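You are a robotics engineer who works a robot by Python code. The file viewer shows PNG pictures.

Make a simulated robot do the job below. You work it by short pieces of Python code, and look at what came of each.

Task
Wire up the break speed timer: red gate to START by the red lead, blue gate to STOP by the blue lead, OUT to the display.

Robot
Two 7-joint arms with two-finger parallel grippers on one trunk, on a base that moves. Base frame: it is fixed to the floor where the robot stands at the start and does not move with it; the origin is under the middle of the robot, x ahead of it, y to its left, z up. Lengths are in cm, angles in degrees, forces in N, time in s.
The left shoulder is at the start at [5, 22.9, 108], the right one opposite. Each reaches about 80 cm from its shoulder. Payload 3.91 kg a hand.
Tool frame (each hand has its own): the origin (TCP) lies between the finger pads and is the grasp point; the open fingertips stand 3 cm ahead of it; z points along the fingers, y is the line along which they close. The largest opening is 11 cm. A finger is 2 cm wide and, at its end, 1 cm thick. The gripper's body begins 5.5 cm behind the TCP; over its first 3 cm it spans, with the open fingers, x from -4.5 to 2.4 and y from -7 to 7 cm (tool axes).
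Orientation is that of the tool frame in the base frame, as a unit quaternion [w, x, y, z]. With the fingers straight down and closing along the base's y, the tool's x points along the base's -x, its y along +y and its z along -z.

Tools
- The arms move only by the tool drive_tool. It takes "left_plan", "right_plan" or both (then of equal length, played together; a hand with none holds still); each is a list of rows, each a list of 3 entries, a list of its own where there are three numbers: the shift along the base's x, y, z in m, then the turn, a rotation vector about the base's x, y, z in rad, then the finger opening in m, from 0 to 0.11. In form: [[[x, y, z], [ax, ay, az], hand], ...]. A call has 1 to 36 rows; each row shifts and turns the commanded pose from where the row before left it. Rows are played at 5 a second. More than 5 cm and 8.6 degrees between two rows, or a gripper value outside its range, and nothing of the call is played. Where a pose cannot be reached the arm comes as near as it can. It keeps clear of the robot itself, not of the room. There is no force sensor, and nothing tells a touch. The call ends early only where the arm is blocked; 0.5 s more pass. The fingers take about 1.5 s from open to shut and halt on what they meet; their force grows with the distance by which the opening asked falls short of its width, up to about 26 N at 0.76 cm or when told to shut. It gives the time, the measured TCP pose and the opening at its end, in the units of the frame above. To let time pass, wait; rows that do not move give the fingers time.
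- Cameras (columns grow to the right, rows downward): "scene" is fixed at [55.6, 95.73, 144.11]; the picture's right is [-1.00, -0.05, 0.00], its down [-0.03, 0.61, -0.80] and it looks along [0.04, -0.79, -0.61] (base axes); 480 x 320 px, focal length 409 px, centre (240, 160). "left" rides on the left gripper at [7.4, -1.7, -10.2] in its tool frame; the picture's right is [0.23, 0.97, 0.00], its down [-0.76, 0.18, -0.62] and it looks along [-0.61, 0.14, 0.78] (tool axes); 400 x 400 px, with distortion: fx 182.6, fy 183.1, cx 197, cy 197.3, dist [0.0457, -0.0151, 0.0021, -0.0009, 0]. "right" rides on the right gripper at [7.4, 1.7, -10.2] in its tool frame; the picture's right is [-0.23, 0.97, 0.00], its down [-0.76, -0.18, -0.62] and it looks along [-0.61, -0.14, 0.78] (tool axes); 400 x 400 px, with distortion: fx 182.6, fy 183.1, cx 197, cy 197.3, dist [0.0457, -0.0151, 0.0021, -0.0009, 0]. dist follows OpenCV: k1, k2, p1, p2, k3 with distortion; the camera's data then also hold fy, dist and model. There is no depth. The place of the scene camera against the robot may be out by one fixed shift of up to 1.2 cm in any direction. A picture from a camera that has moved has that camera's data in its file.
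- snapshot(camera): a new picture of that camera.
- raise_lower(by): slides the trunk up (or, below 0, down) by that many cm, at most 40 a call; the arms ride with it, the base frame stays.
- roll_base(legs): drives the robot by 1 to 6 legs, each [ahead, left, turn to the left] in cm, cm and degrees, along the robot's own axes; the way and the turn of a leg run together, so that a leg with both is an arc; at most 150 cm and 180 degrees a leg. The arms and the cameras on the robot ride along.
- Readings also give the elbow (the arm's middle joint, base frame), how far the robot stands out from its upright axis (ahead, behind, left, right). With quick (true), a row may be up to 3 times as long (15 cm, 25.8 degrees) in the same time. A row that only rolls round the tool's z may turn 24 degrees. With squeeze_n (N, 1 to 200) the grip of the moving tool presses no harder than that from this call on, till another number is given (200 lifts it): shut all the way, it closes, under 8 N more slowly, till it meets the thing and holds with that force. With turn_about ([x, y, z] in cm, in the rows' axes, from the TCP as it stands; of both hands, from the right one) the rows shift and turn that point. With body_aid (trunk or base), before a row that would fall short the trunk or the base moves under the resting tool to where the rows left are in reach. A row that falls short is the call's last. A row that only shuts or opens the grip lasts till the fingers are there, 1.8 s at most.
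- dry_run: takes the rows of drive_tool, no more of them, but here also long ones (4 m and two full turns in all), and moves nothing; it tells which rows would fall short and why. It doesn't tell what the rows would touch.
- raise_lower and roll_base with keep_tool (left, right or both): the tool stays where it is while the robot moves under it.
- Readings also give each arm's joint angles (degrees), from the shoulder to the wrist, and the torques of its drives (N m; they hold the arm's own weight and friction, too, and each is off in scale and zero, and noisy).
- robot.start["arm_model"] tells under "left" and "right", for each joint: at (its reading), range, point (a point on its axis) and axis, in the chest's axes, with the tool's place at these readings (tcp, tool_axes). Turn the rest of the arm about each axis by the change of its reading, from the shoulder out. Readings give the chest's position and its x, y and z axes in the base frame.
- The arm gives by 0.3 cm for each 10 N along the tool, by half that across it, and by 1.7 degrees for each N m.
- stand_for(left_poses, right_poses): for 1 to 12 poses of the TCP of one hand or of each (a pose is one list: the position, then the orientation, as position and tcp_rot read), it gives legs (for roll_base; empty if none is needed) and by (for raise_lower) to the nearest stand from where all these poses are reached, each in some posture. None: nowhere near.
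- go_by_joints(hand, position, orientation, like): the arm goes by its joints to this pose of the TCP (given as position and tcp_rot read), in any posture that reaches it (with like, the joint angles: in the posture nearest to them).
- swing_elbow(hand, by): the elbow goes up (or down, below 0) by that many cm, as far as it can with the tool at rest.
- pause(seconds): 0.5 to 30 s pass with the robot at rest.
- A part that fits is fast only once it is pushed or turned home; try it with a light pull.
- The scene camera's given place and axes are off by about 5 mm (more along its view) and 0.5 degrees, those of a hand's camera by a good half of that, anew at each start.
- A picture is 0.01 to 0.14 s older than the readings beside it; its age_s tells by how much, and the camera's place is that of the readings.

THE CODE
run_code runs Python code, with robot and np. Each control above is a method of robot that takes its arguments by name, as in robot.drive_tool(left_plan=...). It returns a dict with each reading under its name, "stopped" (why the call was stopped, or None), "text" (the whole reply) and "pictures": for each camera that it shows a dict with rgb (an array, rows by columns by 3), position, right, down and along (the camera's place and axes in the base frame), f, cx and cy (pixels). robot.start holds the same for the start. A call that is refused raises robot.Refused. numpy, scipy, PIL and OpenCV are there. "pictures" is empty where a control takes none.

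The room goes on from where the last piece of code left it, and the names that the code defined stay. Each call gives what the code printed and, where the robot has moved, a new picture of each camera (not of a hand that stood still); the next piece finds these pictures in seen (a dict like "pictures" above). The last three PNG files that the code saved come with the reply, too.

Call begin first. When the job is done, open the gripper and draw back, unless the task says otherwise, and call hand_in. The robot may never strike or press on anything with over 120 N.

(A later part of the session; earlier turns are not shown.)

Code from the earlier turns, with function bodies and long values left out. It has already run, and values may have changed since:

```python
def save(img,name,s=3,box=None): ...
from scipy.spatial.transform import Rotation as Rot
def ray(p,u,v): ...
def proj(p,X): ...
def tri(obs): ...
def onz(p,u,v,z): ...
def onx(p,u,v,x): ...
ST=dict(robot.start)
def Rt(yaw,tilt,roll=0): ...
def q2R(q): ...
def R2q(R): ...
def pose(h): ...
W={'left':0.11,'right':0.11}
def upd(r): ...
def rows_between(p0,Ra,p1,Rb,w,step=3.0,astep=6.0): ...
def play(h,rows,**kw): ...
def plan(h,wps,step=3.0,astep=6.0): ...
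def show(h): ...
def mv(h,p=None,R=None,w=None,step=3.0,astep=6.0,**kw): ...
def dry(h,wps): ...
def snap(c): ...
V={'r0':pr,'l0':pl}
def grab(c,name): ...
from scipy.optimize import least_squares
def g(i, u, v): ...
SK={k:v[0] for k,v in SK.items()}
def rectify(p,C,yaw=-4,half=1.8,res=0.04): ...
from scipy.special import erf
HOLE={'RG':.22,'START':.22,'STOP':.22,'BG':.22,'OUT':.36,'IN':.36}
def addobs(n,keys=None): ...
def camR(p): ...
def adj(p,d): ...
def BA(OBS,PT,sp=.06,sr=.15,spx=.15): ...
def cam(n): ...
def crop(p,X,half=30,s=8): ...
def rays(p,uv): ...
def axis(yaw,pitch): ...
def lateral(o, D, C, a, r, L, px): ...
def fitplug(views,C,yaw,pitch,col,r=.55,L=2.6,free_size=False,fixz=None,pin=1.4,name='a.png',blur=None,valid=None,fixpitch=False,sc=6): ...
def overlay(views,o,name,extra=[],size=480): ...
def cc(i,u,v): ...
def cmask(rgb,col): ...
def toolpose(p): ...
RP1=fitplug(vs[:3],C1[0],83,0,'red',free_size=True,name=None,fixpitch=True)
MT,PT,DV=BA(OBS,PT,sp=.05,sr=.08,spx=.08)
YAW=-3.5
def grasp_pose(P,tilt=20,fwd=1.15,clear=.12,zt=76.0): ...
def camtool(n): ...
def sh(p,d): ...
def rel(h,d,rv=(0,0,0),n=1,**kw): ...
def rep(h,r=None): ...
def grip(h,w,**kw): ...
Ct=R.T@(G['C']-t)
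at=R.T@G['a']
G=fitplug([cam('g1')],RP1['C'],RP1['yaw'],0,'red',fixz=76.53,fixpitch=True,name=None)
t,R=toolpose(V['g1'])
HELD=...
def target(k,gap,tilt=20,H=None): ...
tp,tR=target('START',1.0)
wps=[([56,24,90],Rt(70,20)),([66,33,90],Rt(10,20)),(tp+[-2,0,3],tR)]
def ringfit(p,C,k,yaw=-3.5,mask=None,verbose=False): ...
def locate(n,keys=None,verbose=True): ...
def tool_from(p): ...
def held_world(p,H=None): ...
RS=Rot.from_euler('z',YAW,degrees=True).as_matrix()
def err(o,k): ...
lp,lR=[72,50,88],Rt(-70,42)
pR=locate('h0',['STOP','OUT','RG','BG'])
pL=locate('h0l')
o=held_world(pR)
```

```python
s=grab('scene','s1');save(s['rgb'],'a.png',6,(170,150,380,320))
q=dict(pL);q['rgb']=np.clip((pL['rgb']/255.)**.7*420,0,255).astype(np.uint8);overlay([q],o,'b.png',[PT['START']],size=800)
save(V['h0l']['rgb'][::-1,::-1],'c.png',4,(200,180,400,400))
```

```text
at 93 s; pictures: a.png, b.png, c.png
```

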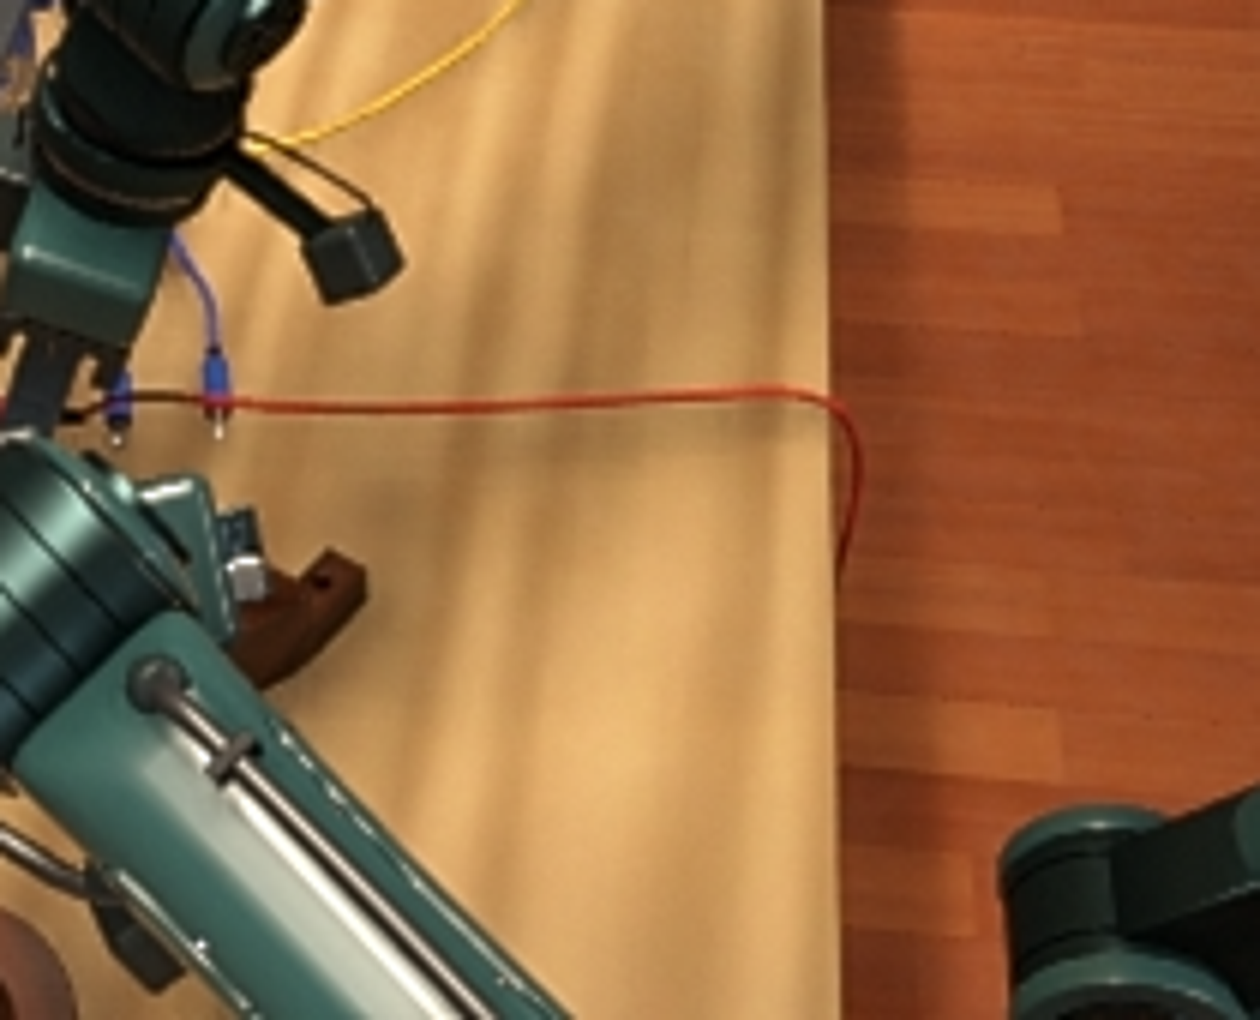

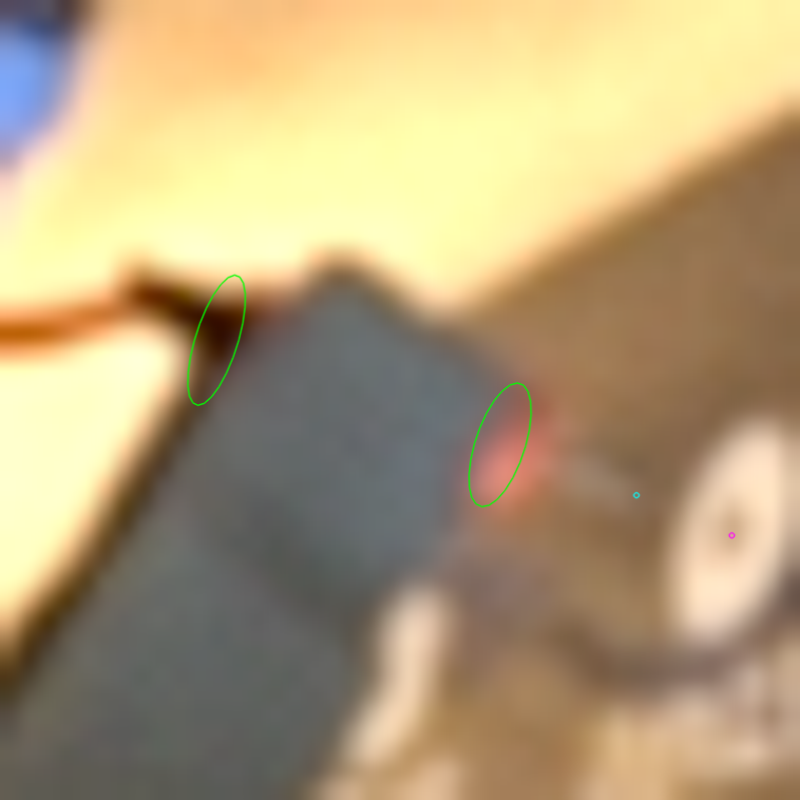

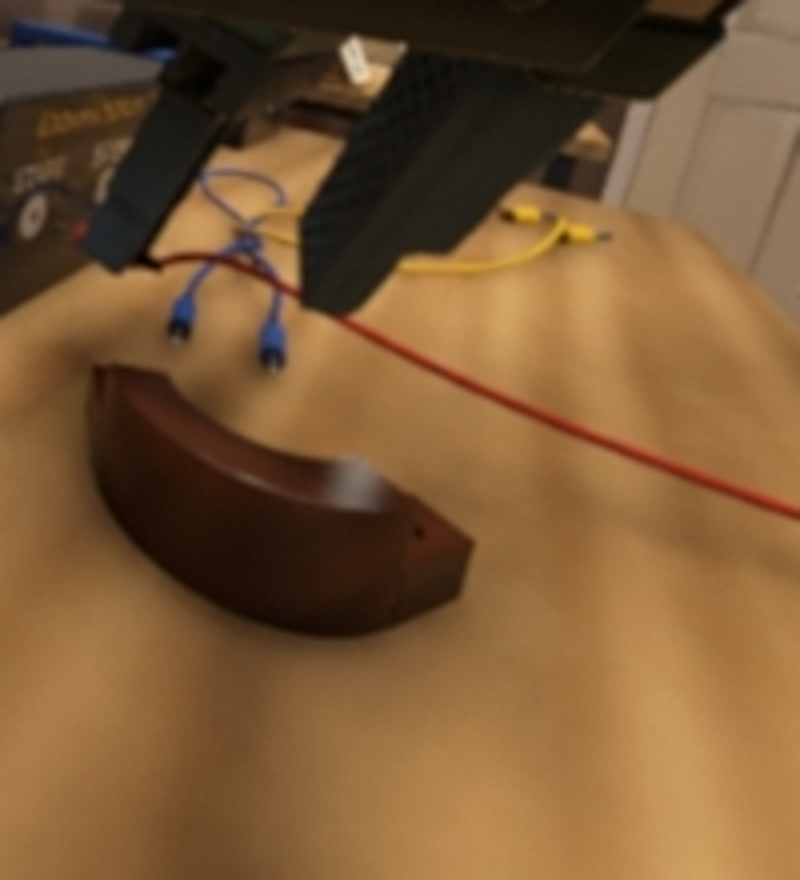

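```python
AM=robot.start['arm_model']
def fk(h,J=None):
    m=AM[h];J=np.array(ST[h+'_joint angles'] if J is None else J);R=np.eye(3);t=np.zeros(3);ax=[];pt=[]
    for i in range(7):
        a=R@np.array(m['axis'][i]);p=R@np.array(m['point'][i])+t;ax.append(a);pt.append(p)
        Q=Rot.from_rotvec(a/np.linalg.norm(a)*np.radians(J[i]-m['at'][i])).as_matrix();R=Q@R;t=Q@(t-p)+p
    Cx=np.array(ST['chest axes']).T;c=np.array(ST['chest position'])
    return Cx@(R@np.array(m['tcp'])+t)+c,np.array(ax)@Cx.T,np.array(pt)@Cx.T+c
def tq(h): return np.array(ST[h+'_joint torques'])
def force(h,t0,off=(0,0,2.7)):
    p,ax,pt=fk(h);p=p+pose(h)[1]@np.array(off);Jv=np.cross(ax,(p-pt)/100);w=1/np.array([.4,.4,.3,.3,.08,.08,.08])
    return RS.T@np.linalg.lstsq(Jv*w[:,None],(tq(h)-t0)*w,rcond=None)[0]   # force by the hand on the thing
def push(h,steps,t0,lim=12):
    for s in steps:
        rel(h,RS@[s,0,0]);F=force(h,t0)
        print('step',s,'pos',RS.T@(np.array(ST[h+'_position'])-PT[KEY]),'fk',RS.T@(fk(h)[0]-PT[KEY]),'F',F)
        if np.linalg.norm(F)>lim: print('limit');break
KEY='START'
rel('right',RS@[.3,0,0]);t0=tq('right')
push('right',[.2,.2,.2,.2,.2],t0,8)
grab('right','h1');grab('left','h1l')
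pR=locate('h1',['STOP','OUT','RG','BG']);pL=locate('h1l',['RG'])
def bright(p,g=.7,k=380): q=dict(p);q['rgb']=np.clip((p['rgb']/255.)**g*k,0,255).astype(np.uint8);return q
o=held_world(pR);err(o,'START');overlay([pR,bright(pL)],o,'a.png',[PT['START']],size=640)
```

```text
step 0.2 pos [-4.05  0.09  2.38] fk [-4.14  0.03  2.41] F [-0.55  0.05  1.25]
step 0.2 pos [-3.9   0.03  2.51] fk [-3.97  0.09  2.55] F [-0.47 -0.22  0.68]
step 0.2 pos [-3.74  0.02  2.47] fk [-3.71 -0.04  2.61] F [-0.46 -0.02  1.08]
step 0.2 pos [-3.51 -0.18  2.63] fk [-3.53 -0.05  2.6 ] F [ 0.31  0.71 -0.48]
step 0.2 pos [-3.43 -0.04  2.57] fk [-3.44 -0.07  2.55] F [ 0.94  0.74 -0.61]
h1 [('STOP', [-0.01, -0.11, 0.01]), ('OUT', [-0.01, -0.14, 0.01])]
  corr [ 0.07 -0.02  0.03  0.02  0.06 -0.  ] res [ 0.05 -0.09  0.07  0.04]
h1l [('RG', [-0.0, -0.07, -0.1])]
  corr [ 0.05  0.05 -0.01 -0.03  0.04  0.03] res [0.12 0.15]
START tip rel (depth,left,up) [ 0.2  -0.01  0.08] yaw/pitch [-0.24  0.09]
at 101 s; pictures: scene, right, a.png
```

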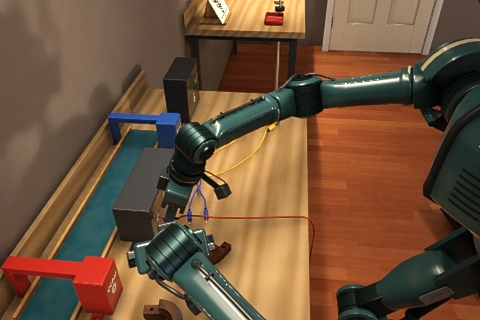

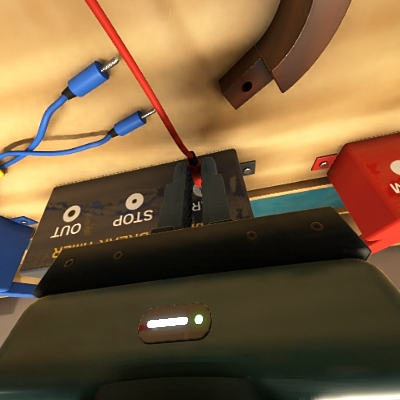

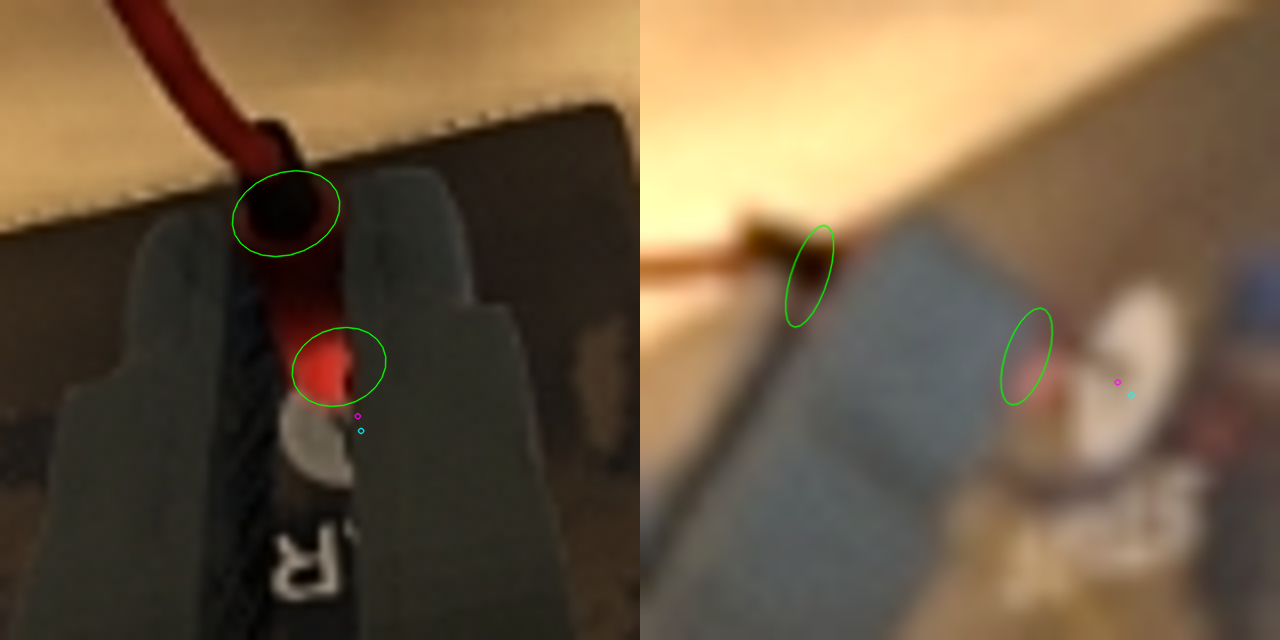

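```python
push('right',[.2]*7,t0,14)
def look(n,keys,keysL=None):
    global pR,pL,o
    grab('right',n);grab('left',n+'l')
    pR=locate(n,keys);pL=locate(n+'l',keysL)
    o=held_world(pR);d=err(o,KEY);overlay([bright(pR,.8,300),bright(pL)],o,'a.png',[PT[KEY]],size=640);return d
look('h2',['STOP','OUT'],['RG'])
```

```text
step 0.2 pos [-3.21 -0.13  2.52] fk [-3.33  0.01  2.64] F [ 2.73  1.27 -1.15]
step 0.2 pos [-3.11 -0.08  2.53] fk [-3.06 -0.06  2.6 ] F [ 2.33  1.56 -1.11]
step 0.2 pos [-3.1  -0.08  2.56] fk [-2.93 -0.08  2.51] F [ 3.66  1.6  -0.61]
step 0.2 pos [-2.74 -0.12  2.66] fk [-2.83 -0.07  2.49] F [ 6.22  1.69 -0.95]
step 0.2 pos [-2.64 -0.04  2.56] fk [-2.71 -0.1   2.52] F [ 9.25  1.89 -1.87]
step 0.2 pos [-2.48 -0.12  2.57] fk [-2.45 -0.16  2.5 ] F [ 8.4   2.39 -2.09]
step 0.2 pos [-2.26 -0.07  2.53] fk [-2.27 -0.14  2.53] F [ 9.57  2.38 -1.97]
h2 [('STOP', [-0.0, -0.03, 0.04]), ('OUT', [-0.0, -0.04, 0.04])]
  corr [ 0.02 -0.04  0.01  0.02  0.02 -0.01] res [-0.   -0.19  0.04  0.13]
h2l [('RG', [-0.0, -0.04, 0.03])]
  corr [ 0.02 -0.02 -0.02  0.02  0.02 -0.01] res [ 0.05 -0.07]
START tip rel (depth,left,up) [1.24 0.01 0.1 ] yaw/pitch [-0.24 -0.58]
at 105 s; pictures: scene, right, a.png
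```

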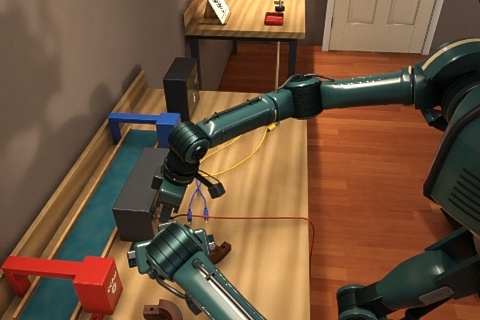

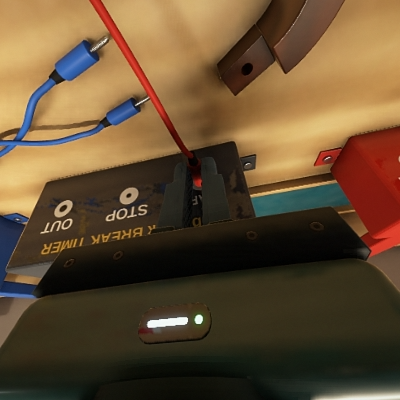

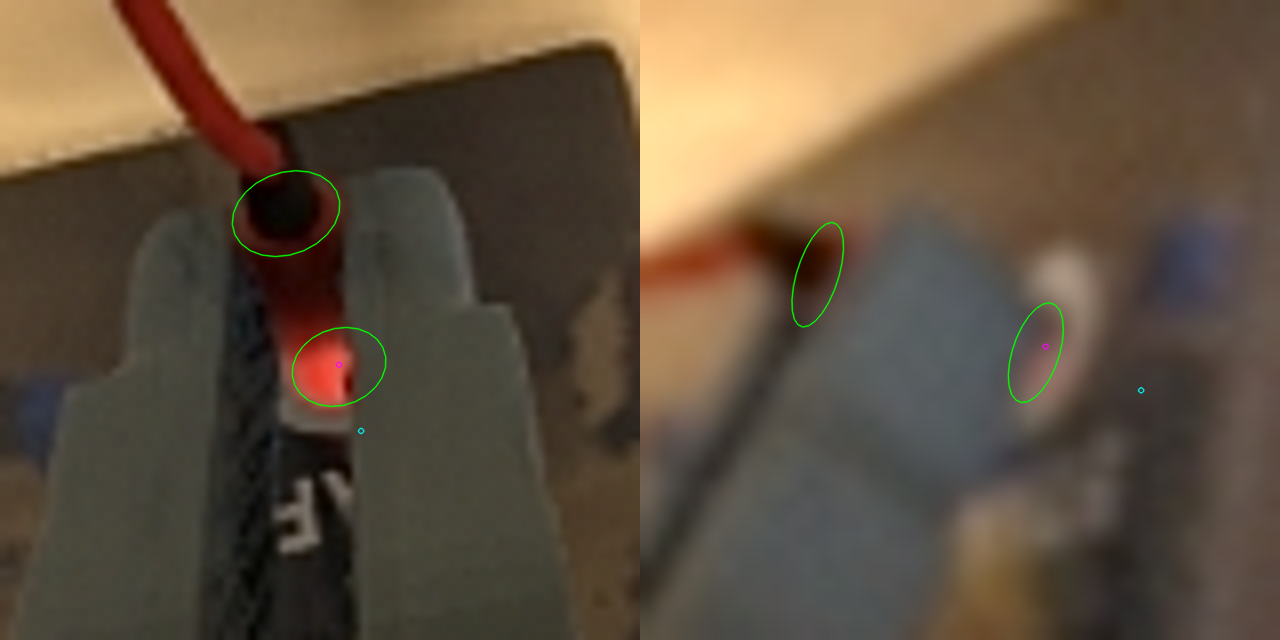

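```python
push('right',[.15]*4,t0,18)
look('h3',['STOP','OUT'],['RG'])
```

```text
step 0.15 pos [-2.25 -0.07  2.54] fk [-2.33 -0.07  2.5 ] F [12.88  2.81 -1.85]
step 0.15 pos [-2.24 -0.06  2.55] fk [-2.32 -0.03  2.56] F [14.92  3.17 -1.41]
step 0.15 pos [-2.22 -0.05  2.55] fk [-2.32  0.07  2.59] F [19.53  3.54 -2.08]
limit
h3 [('STOP', [-0.01, -0.19, -0.09]), ('OUT', [-0.01, -0.22, -0.08])]
  corr [ 0.13  0.03  0.02 -0.02  0.06  0.03] res [ 0.33  0.26 -0.15 -0.21]
h3l [('RG', [-0.01, -0.14, -0.09])]
  corr [ 0.09  0.04 -0.04 -0.01  0.07  0.03] res [0.22 0.1 ]
START tip rel (depth,left,up) [ 1.26 -0.01  0.05] yaw/pitch [-0.26 -1.35]
at 107 s; pictures: scene, a.png
```

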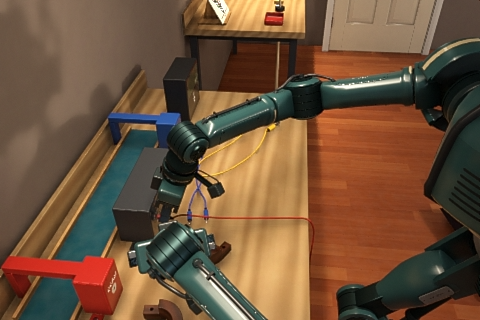

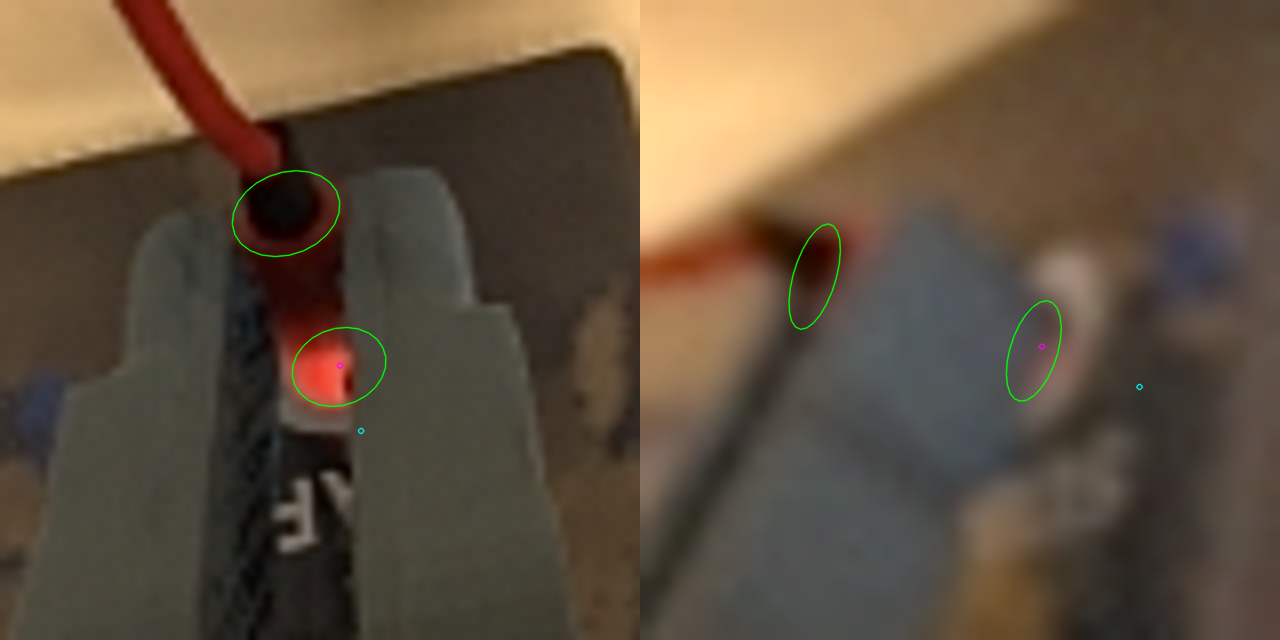

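```python
push('right',[-.3,-.3,-.15,-.12,-.1],t0,30)
look('h4',['STOP','OUT'],['RG'])
```

```text
step -0.3 pos [-2.23 -0.05  2.54] fk [-2.3   0.03  2.58] F [14.39  3.18 -2.34]
step -0.3 pos [-2.25 -0.06  2.51] fk [-2.33 -0.04  2.63] F [ 7.29  2.   -1.83]
step -0.15 pos [-2.27 -0.06  2.49] fk [-2.32 -0.1   2.62] F [ 2.03  1.94 -0.75]
step -0.12 pos [-2.28 -0.06  2.48] fk [-2.37 -0.02  2.59] F [ 0.32  2.04 -1.  ]
step -0.1 pos [-2.35  0.08  2.54] fk [-2.32 -0.05  2.42] F [-1.73  1.68 -1.1 ]
h4 [('STOP', [0.0, 0.06, 0.07]), ('OUT', [0.01, 0.08, 0.05])]
  corr [-0.03 -0.04 -0.02  0.02 -0.03 -0.03] res [-0.04 -0.37 -0.01  0.31]
h4l [('RG', [-0.0, -0.03, 0.09])]
  corr [ 0.01 -0.06 -0.03  0.05  0.02 -0.02] res [ 0.03 -0.16]
START tip rel (depth,left,up) [1.25 0.01 0.09] yaw/pitch [-0.26  0.11]
at 109 s; pictures: scene, a.png
```

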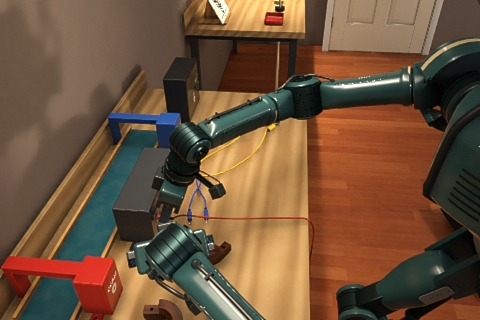

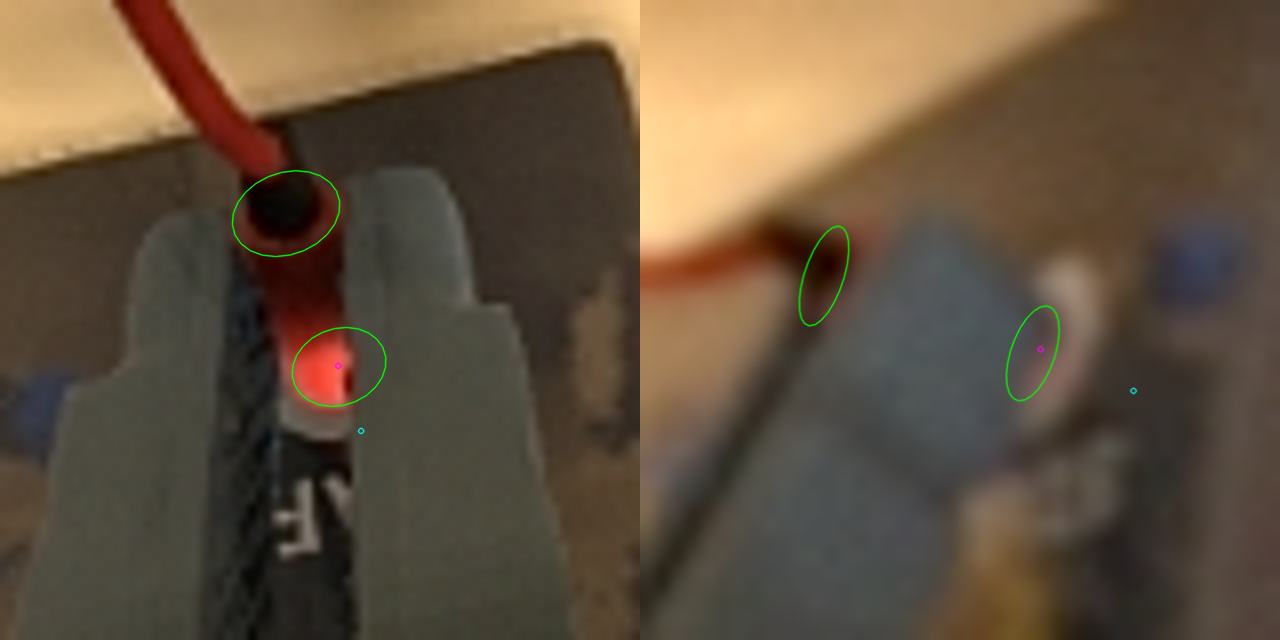

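```python
push('right',[.3,.3,-.45],t0,30)
grip('right',.03)
grab('right','h5')
rel('right',[-1,0,3],n=2);grab('right','h6');grab('left','h6l')
rel('right',[-2,0,6],n=3);show('right')
Pn=dict(C=PT['START']-axis(YAW,0)*1.3,a=axis(YAW,0),r=.54,L=2.6,pin=1.35,tip=PT['START'])
overlay([bright(locate('h5',['STOP','OUT']),.8,300),bright(locate('h6',['STOP','OUT']),.8,300),bright(locate('h6l',['RG']))],Pn,'a.png')
```

```text
step 0.3 pos [-2.33  0.07  2.56] fk [-2.3  -0.02  2.52] F [ 2.72  1.42 -0.85]
step 0.3 pos [-2.31  0.08  2.58] fk [-2.38 -0.06  2.52] F [ 9.84  2.51 -2.03]
step -0.45 pos [-2.33  0.08  2.56] fk [-2.35  0.03  2.61] F [ 2.92  1.74 -1.44]
[76.14 34.77 82.97]  [13.27 -0.73  5.41  2.07 -0.3   0.33 -0.06] 2.96
right [73.25 34.78 92.05] z [ 0.34 -0.02 -0.94] y [0.06 1.   0.  ] w 2.96 J [79.6, 19.7, -69.5, 75.7, 59.6, -92.2, 54.1] elb [47.56, 13.18, 103.21] t 113.1
h5 [('STOP', [-0.0, -0.07, 0.1]), ('OUT', [-0.01, -0.09, 0.09])]
  corr [ 0.03 -0.08  0.05  0.05  0.07 -0.01] res [-0.16 -0.3   0.23  0.18]
h6 [('STOP', [-0.0, -0.01, -0.05]), ('OUT', [-0.0, -0.04, -0.04])]
  corr [-0.01  0.03  0.04 -0.01  0.02  0.03] res [-0.19  0.34  0.18 -0.3 ]
h6l [('RG', [-0.0, -0.05, 0.14])]
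  corr [ 0.02 -0.1  -0.04  0.07  0.03 -0.03] res [ 0.05 -0.24]
at 113 s; pictures: scene, right, a.png
```

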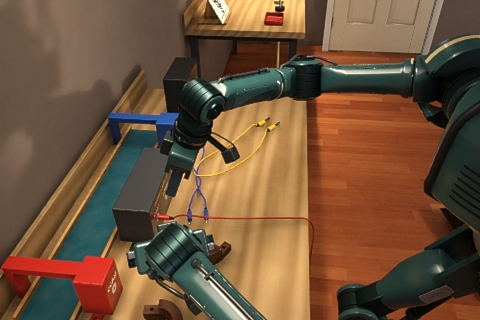

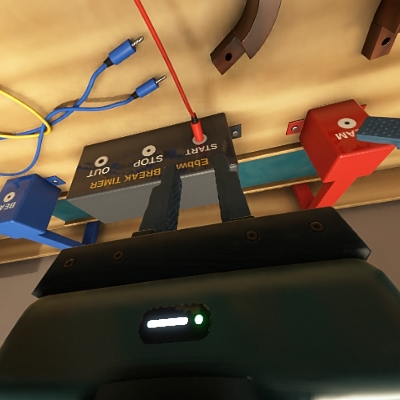

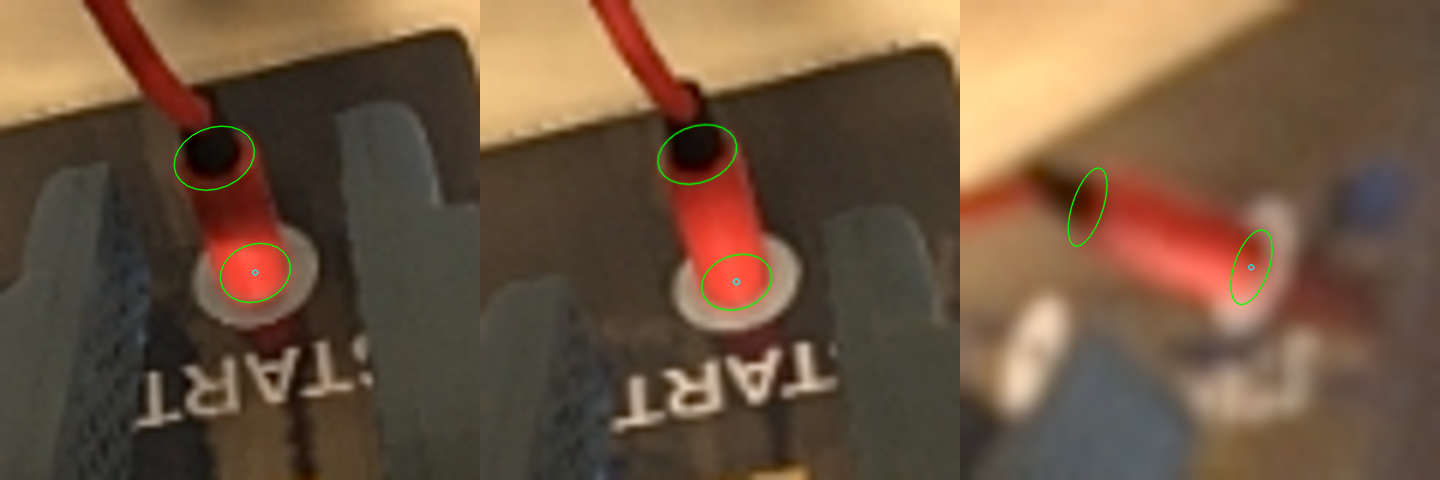

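```python
play('left',plan('left',[([70,56,96],Rt(-60,35)),([62,74,102],Rt(-30,25))]));show('left')
wps=[([60,30,95],Rt(30,20)),([45,27,93],Rt(85,15))]
r=dry('right',wps)
if 'every row' in r['text']:
    play('right',plan('right',wps));show('right');grab('right','i0');save(V['i0']['rgb'],'a.png',3,(0,0,400,240))
```

```text
left [ 61.99  73.85 102.14] z [ 0.36 -0.21 -0.91] y [0.5  0.86 0.  ] w 11.01 J [76.9, 62.2, -52.5, 105.7, 86.1, -92.1, 10.2] elb [33.54, 94.26, 105.96] t 115.7
every row is in reach
right [44.79 26.92 92.93] z [ 0.03  0.26 -0.96] y [-1.    0.09 -0.  ] w 2.96 J [68.5, 62.0, -59.2, 136.1, 94.7, -90.3, -13.0] elb [33.3, -4.85, 103.35] t 119.3
at 119 s; pictures: scene, right, left, a.png
```

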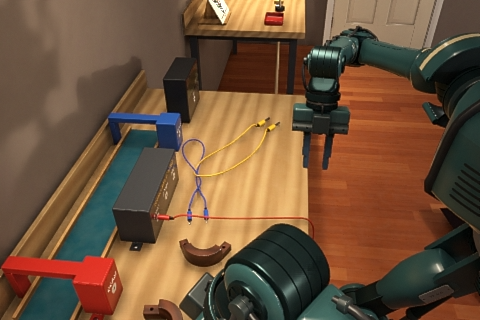

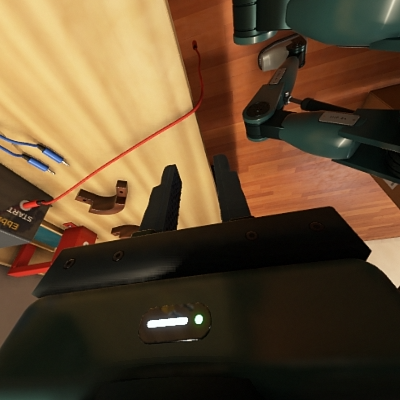

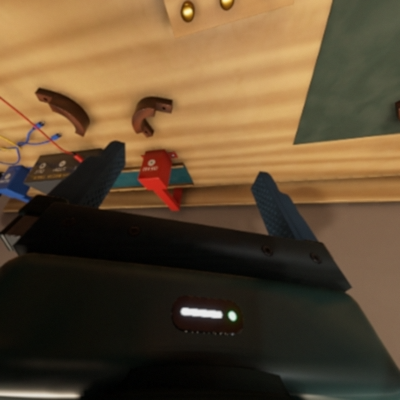

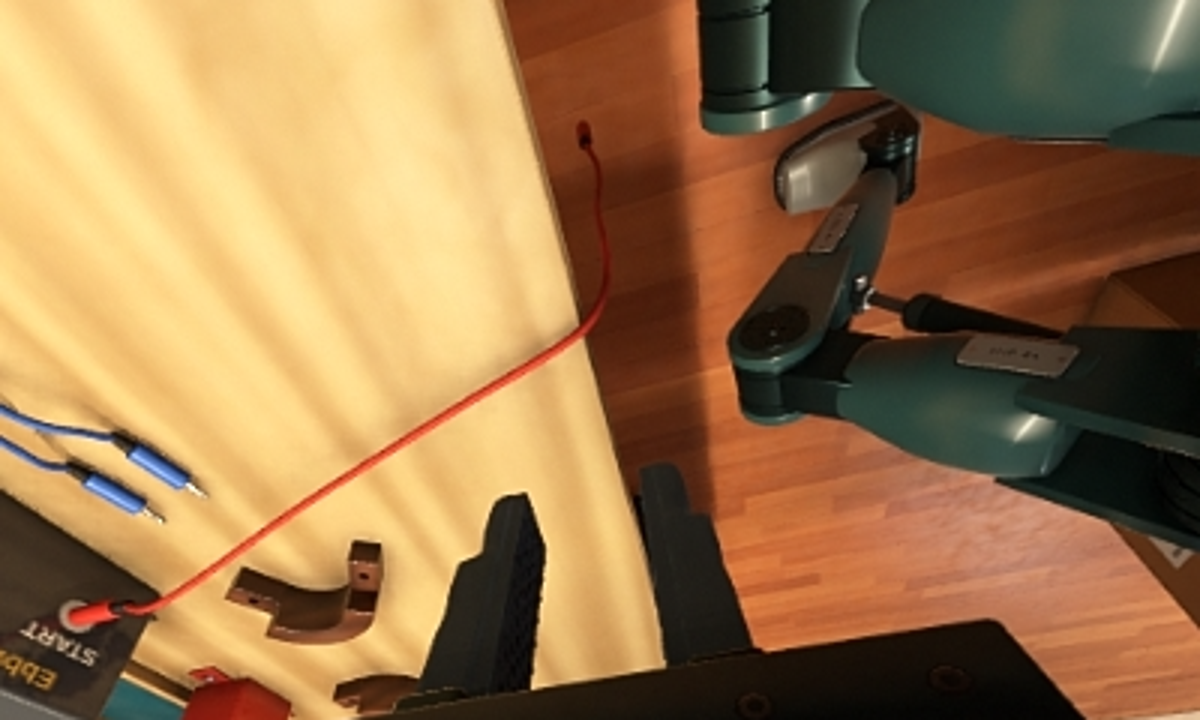

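```python
wps=[([50,36,92],Rt(10,0))]
r=dry('right',wps)
if 'every row' in r['text']:
    play('right',plan('right',wps));show('right');grab('right','i1');save(V['i1']['rgb'],'a.png',3,(0,0,400,240))
```

```text
every row is in reach
right [50.14 36.04 91.96] z [ 0.  0. -1.] y [-0.18  0.98  0.  ] w 2.96 J [84.1, 32.4, -77.9, 117.2, 89.7, -100.2, 74.2] elb [45.23, 6.51, 105.74] t 122.3
at 122 s; pictures: scene, right, a.png
```

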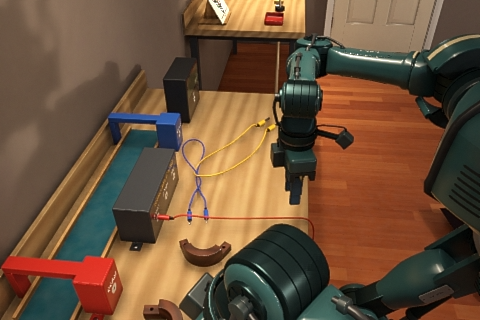

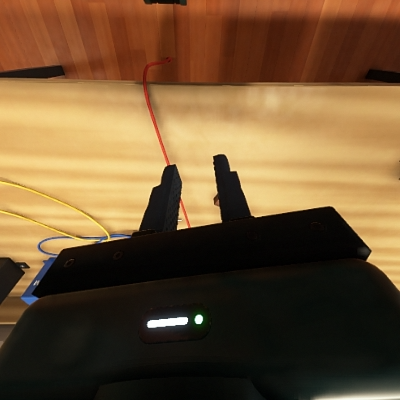

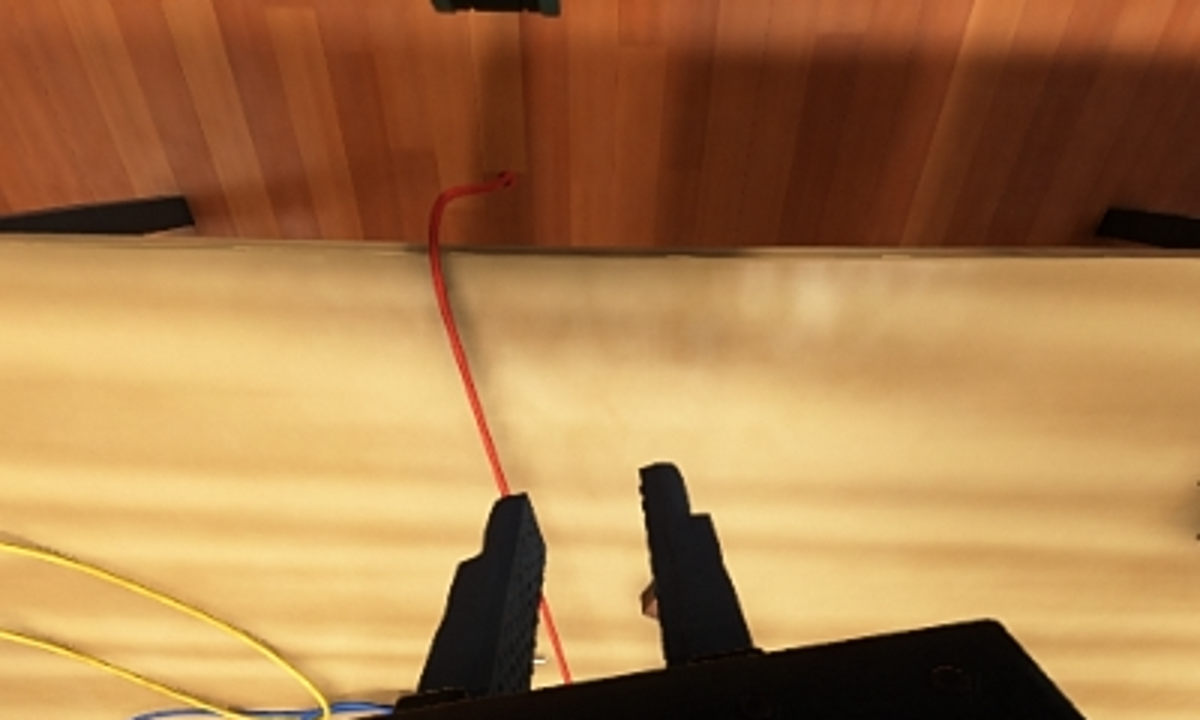

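```python
def dense(pts,n=30):
    pts=np.array(pts,float);return np.vstack([np.linspace(a,b,n,endpoint=False) for a,b in zip(pts[:-1],pts[1:])])
def curve(pa,ptsa,pb,ptsb):
    Db=rays(pb,dense(ptsb));out=[]
    for u,v in ptsa:
        oa,da=ray(pa,u,v);w=pb['position']-oa;n=np.cross(da,Db);n/=np.linalg.norm(n,axis=1)[:,None];e=np.abs(n@w);j=e.argmin()
        uv=dense(ptsb)[j];X,rs=tri([(pa,u,v),(pb,*uv)]);print((round(u),round(v)),uv,X,rs);out.append(X)
    return np.array(out)
A=np.array([(585,140),(598,175),(599,220),(606,265),(600,305),(585,330),(550,353),(500,383),(400,445),(300,507)])/3-.5
B=np.array([(508,180),(470,188),(445,197),(436,215),(434,250),(440,295),(455,345),(480,420),(505,490),(545,610),(568,680)])/3-.5
L3=curve(cam('i0'),A,cam('i1'),B)
for u,v in[(100,238),(430,250),(800,256),(1150,256)]: print(onz(cam('i1'),u/3,v/3,76))
print('box',onz(cam('i0'),1100/3,280/3,25),onz(cam('i0'),1100/3,280/3,0),onz(cam('i0'),1190/3,600/3,0))
```

```text
(194, 46) [168.83  59.5 ] [43.68 30.24 50.7 ] [0.14, 0.14]
(199, 58) [168.83  59.5 ] [43.38 30.88 56.04] [0.28, 0.28]
(199, 73) [164.61  60.39] [43.53 30.95 62.81] [0.0, 0.0]
(202, 88) [154.78  62.67] [43.48 30.48 69.84] [0.0, 0.0]
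(200, 101) [145.23  70.37] [43.99 30.01 74.61] [0.0, 0.0]
(194, 110) [144.3  80.5] [44.86 30.05 76.27] [0.0, 0.0]
(183, 117) [146.33  98.39] [46.6  30.06 77.16] [0.0, 0.0]
(166, 127) [153.67 122.  ] [49.29 30.47 77.53] [0.01, 0.01]
(133, 148) [168.28 164.17] [55.2  31.55 78.21] [0.02, 0.02]
(100, 168) [180.72 201.5 ] [61.81 32.74 79.08] [0.01, 0.01]
[44.19 16.74 76.  ]
[45.17 29.79 76.  ]
[46.23 45.03 76.  ]
[47.15 59.32 76.  ]
box [-18.02  74.4   25.  ] [-37.69  93.22   0.  ] [-112.91  230.72   -0.  ]
at 122 s; pictures: none, as the robot has not moved
```

```python
lw=[([58,72,98],Rt(-80,35))]
dry('left',lw)
Rp=Rt(0,0)
rw=[([43.5,30.0,84],Rp),([43.5,30.0,76],Rp)]
r=dry('right',rw+[([45,31,86],Rp),([55,40,98],Rt(-20,0)),([61,44,104],Rt(-30,0)),([54,24,86],Rt(-70,-20))])
play('left',plan('left',lw));show('left')
play('right',plan('right',[([43.5,30.0,81],Rp)]));show('right');grab('right','i2');save(V['i2']['rgb'],'a.png',5,(100,60,300,240))
```

```text
every row is in reach
every row is in reach
left [57.91 72.18 97.88] z [ 0.1  -0.56 -0.82] y [0.98 0.17 0.01] w 11.01 J [64.5, 67.1, -47.8, 102.5, 109.8, -85.8, -45.8] elb [30.73, 95.84, 103.21] t 124.5
right [43.37 30.08 81.05] z [ 0.  0. -1.] y [0. 1. 0.] w 2.96 J [70.6, 47.5, -88.2, 133.2, 71.9, -89.8, 85.8] elb [39.23, 0.43, 100.56] t 126.0
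at 126 s; pictures: scene, right, left, a.png
```

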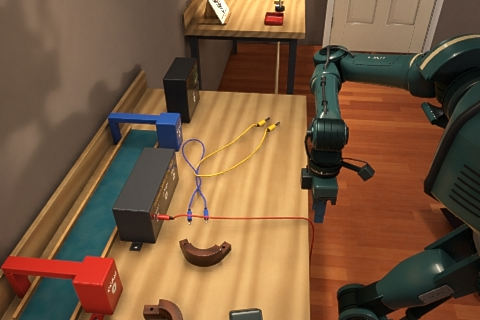

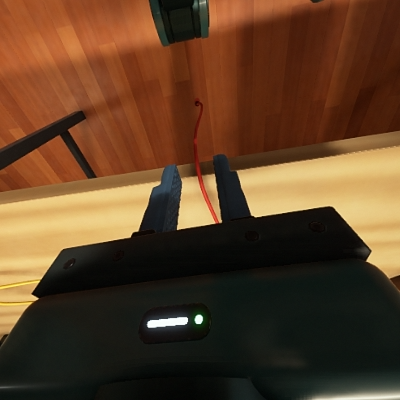

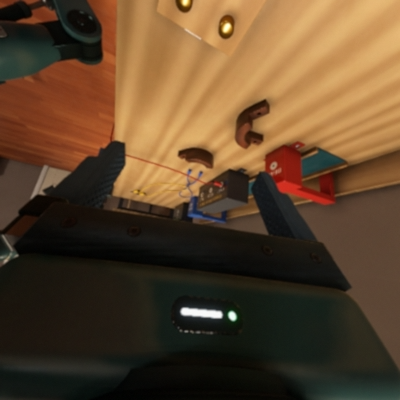

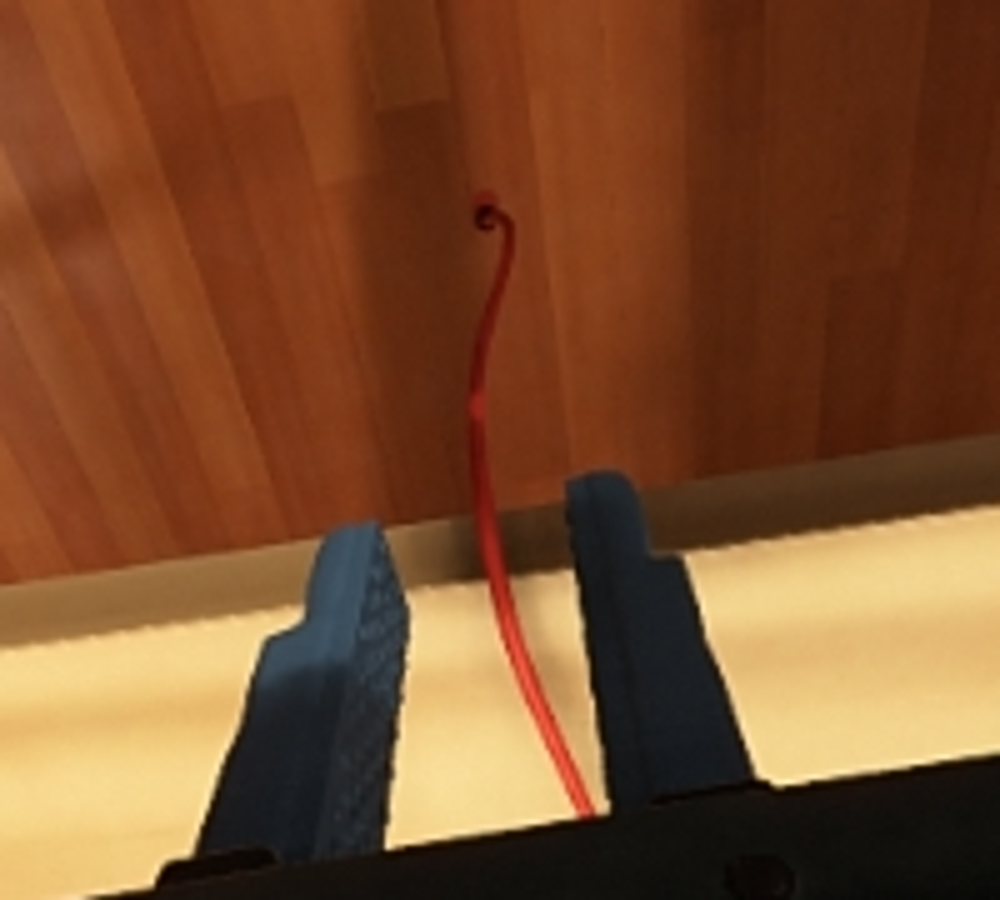

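```python
print(onz(cam('i2'),100+450/5,60+586/5,76))
t0=tq('right')
rel('right',[.15,0,-2.5],n=2);print(force('right',t0))
rel('right',[0,0,-1.3],n=2);print(force('right',t0))
rel('right',[0,0,-1.2],n=2);print(force('right',t0));rep('right')
grab('right','i3')
grip('right',0.0,squeeze_n=10);grab('right','i4')
save(np.hstack([V[n]['rgb'][90:230,130:270] for n in('i3','i4')]),'b.png',5)
```

```text
[45.1  29.15 76.  ]
[ 0.56  0.37 -1.63]
[ 0.51  0.65 -0.92]
[ 0.4   0.53 -1.53]
[43.54 29.95 75.84]  [ 7.16 -0.03  5.08  2.37 -0.1   0.22 -0.08] 2.96
[43.54 29.95 75.85]  [ 7.36  0.55  4.87  2.71  0.01  0.24 -0.07] 0.35
at 131 s; pictures: scene, right, b.png
```

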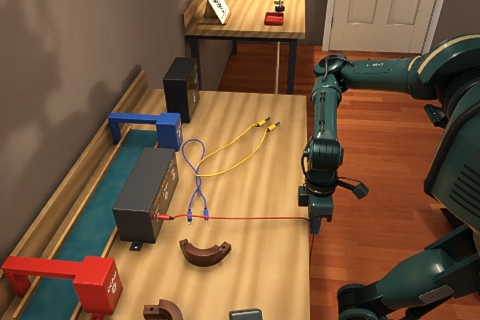

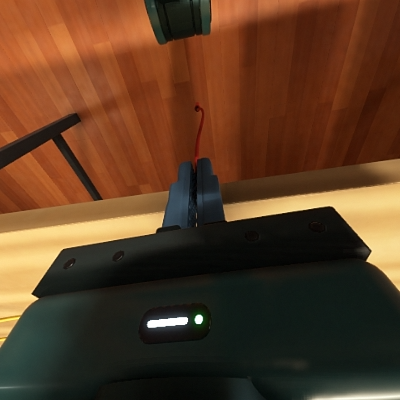

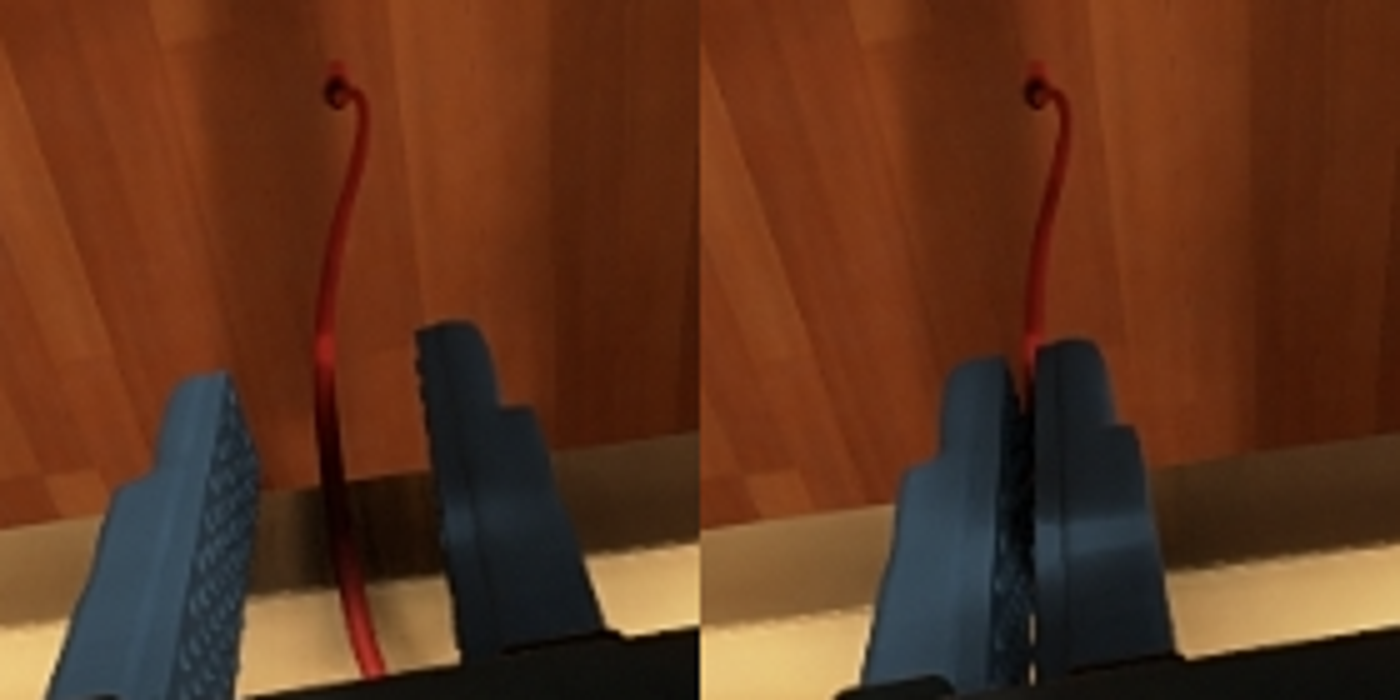

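```python
wps=[([43.8,30,80.5],Rp),([45.7,31,87],Rp),([49.5,34,93],Rt(-8,0))]
play('right',plan('right',wps,1.2,4));show('right');grab('right','i5');s=grab('scene','s2')
wps=[([54,37,99],Rt(-15,0)),([59,40,103],Rt(-20,0))]
play('right',plan('right',wps,1.2,4));show('right');grab('right','i6');s3=grab('scene','s3');grab('left','i6l')
save(np.hstack([V[n]['rgb'][60:320,130:380] for n in('s2','s3')]),'b.png',3)
```

```text
right [49.51 34.1  93.24] z [ 0. -0. -1.] y [0.14 0.99 0.  ] w 0.35 J [84.7, 36.1, -76.0, 119.8, 91.4, -101.5, 91.3] elb [44.03, 5.22, 106.25] t 134.5
right [ 58.94  39.81 102.92] z [-0. -0. -1.] y [ 0.34  0.94 -0.  ] w 0.35 J [102.5, 19.5, -81.6, 86.9, 101.6, -103.2, 89.6] elb [47.05, 13.26, 114.9] t 138.6
at 140 s; pictures: scene, right, b.png
```

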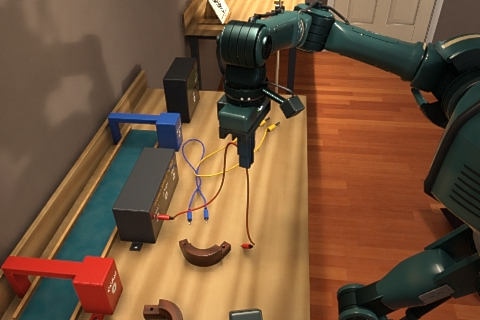

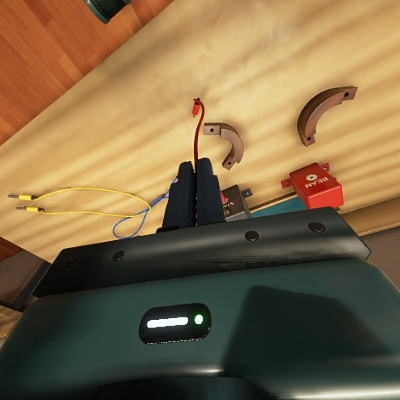

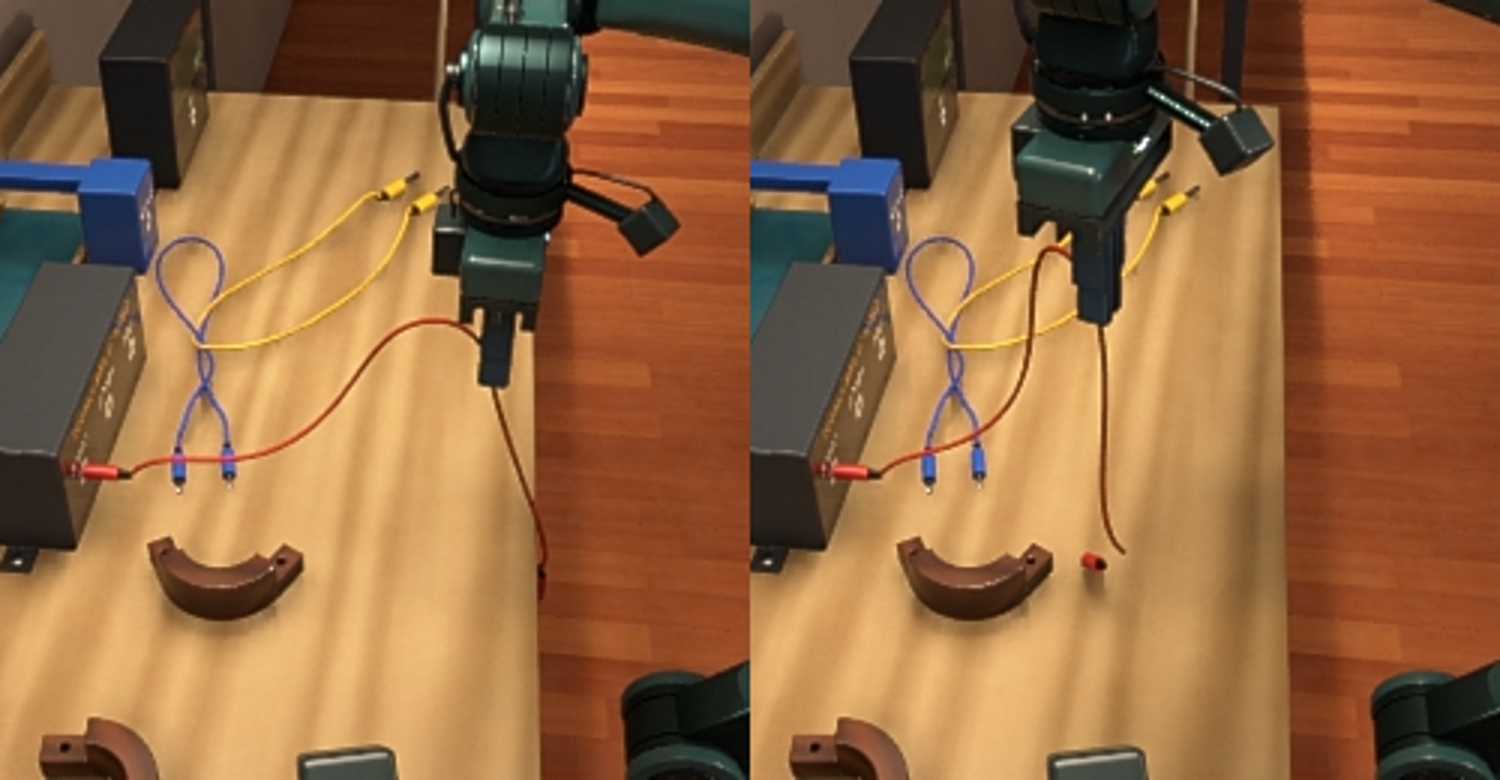

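```python
upd(robot.pause(seconds=2))
grab('right','i7');grab('scene','s4');grab('left','i7l')
a=[crop(V['i6'],(197,108),20,10)[0],crop(V['s3'],(247,246),20,10)[0],crop(V['i7'],(197,108),20,10)[0],crop(V['s4'],(247,246),20,10)[0]]
save(np.hstack(a),'a.png',1);save(np.hstack([V['i6l']['rgb'][::-1,::-1][170:330,160:320],V['i7l']['rgb'][::-1,::-1][170:330,160:320]]),'b.png',5)
```

```text
at 144 s; pictures: scene, a.png, b.png
```

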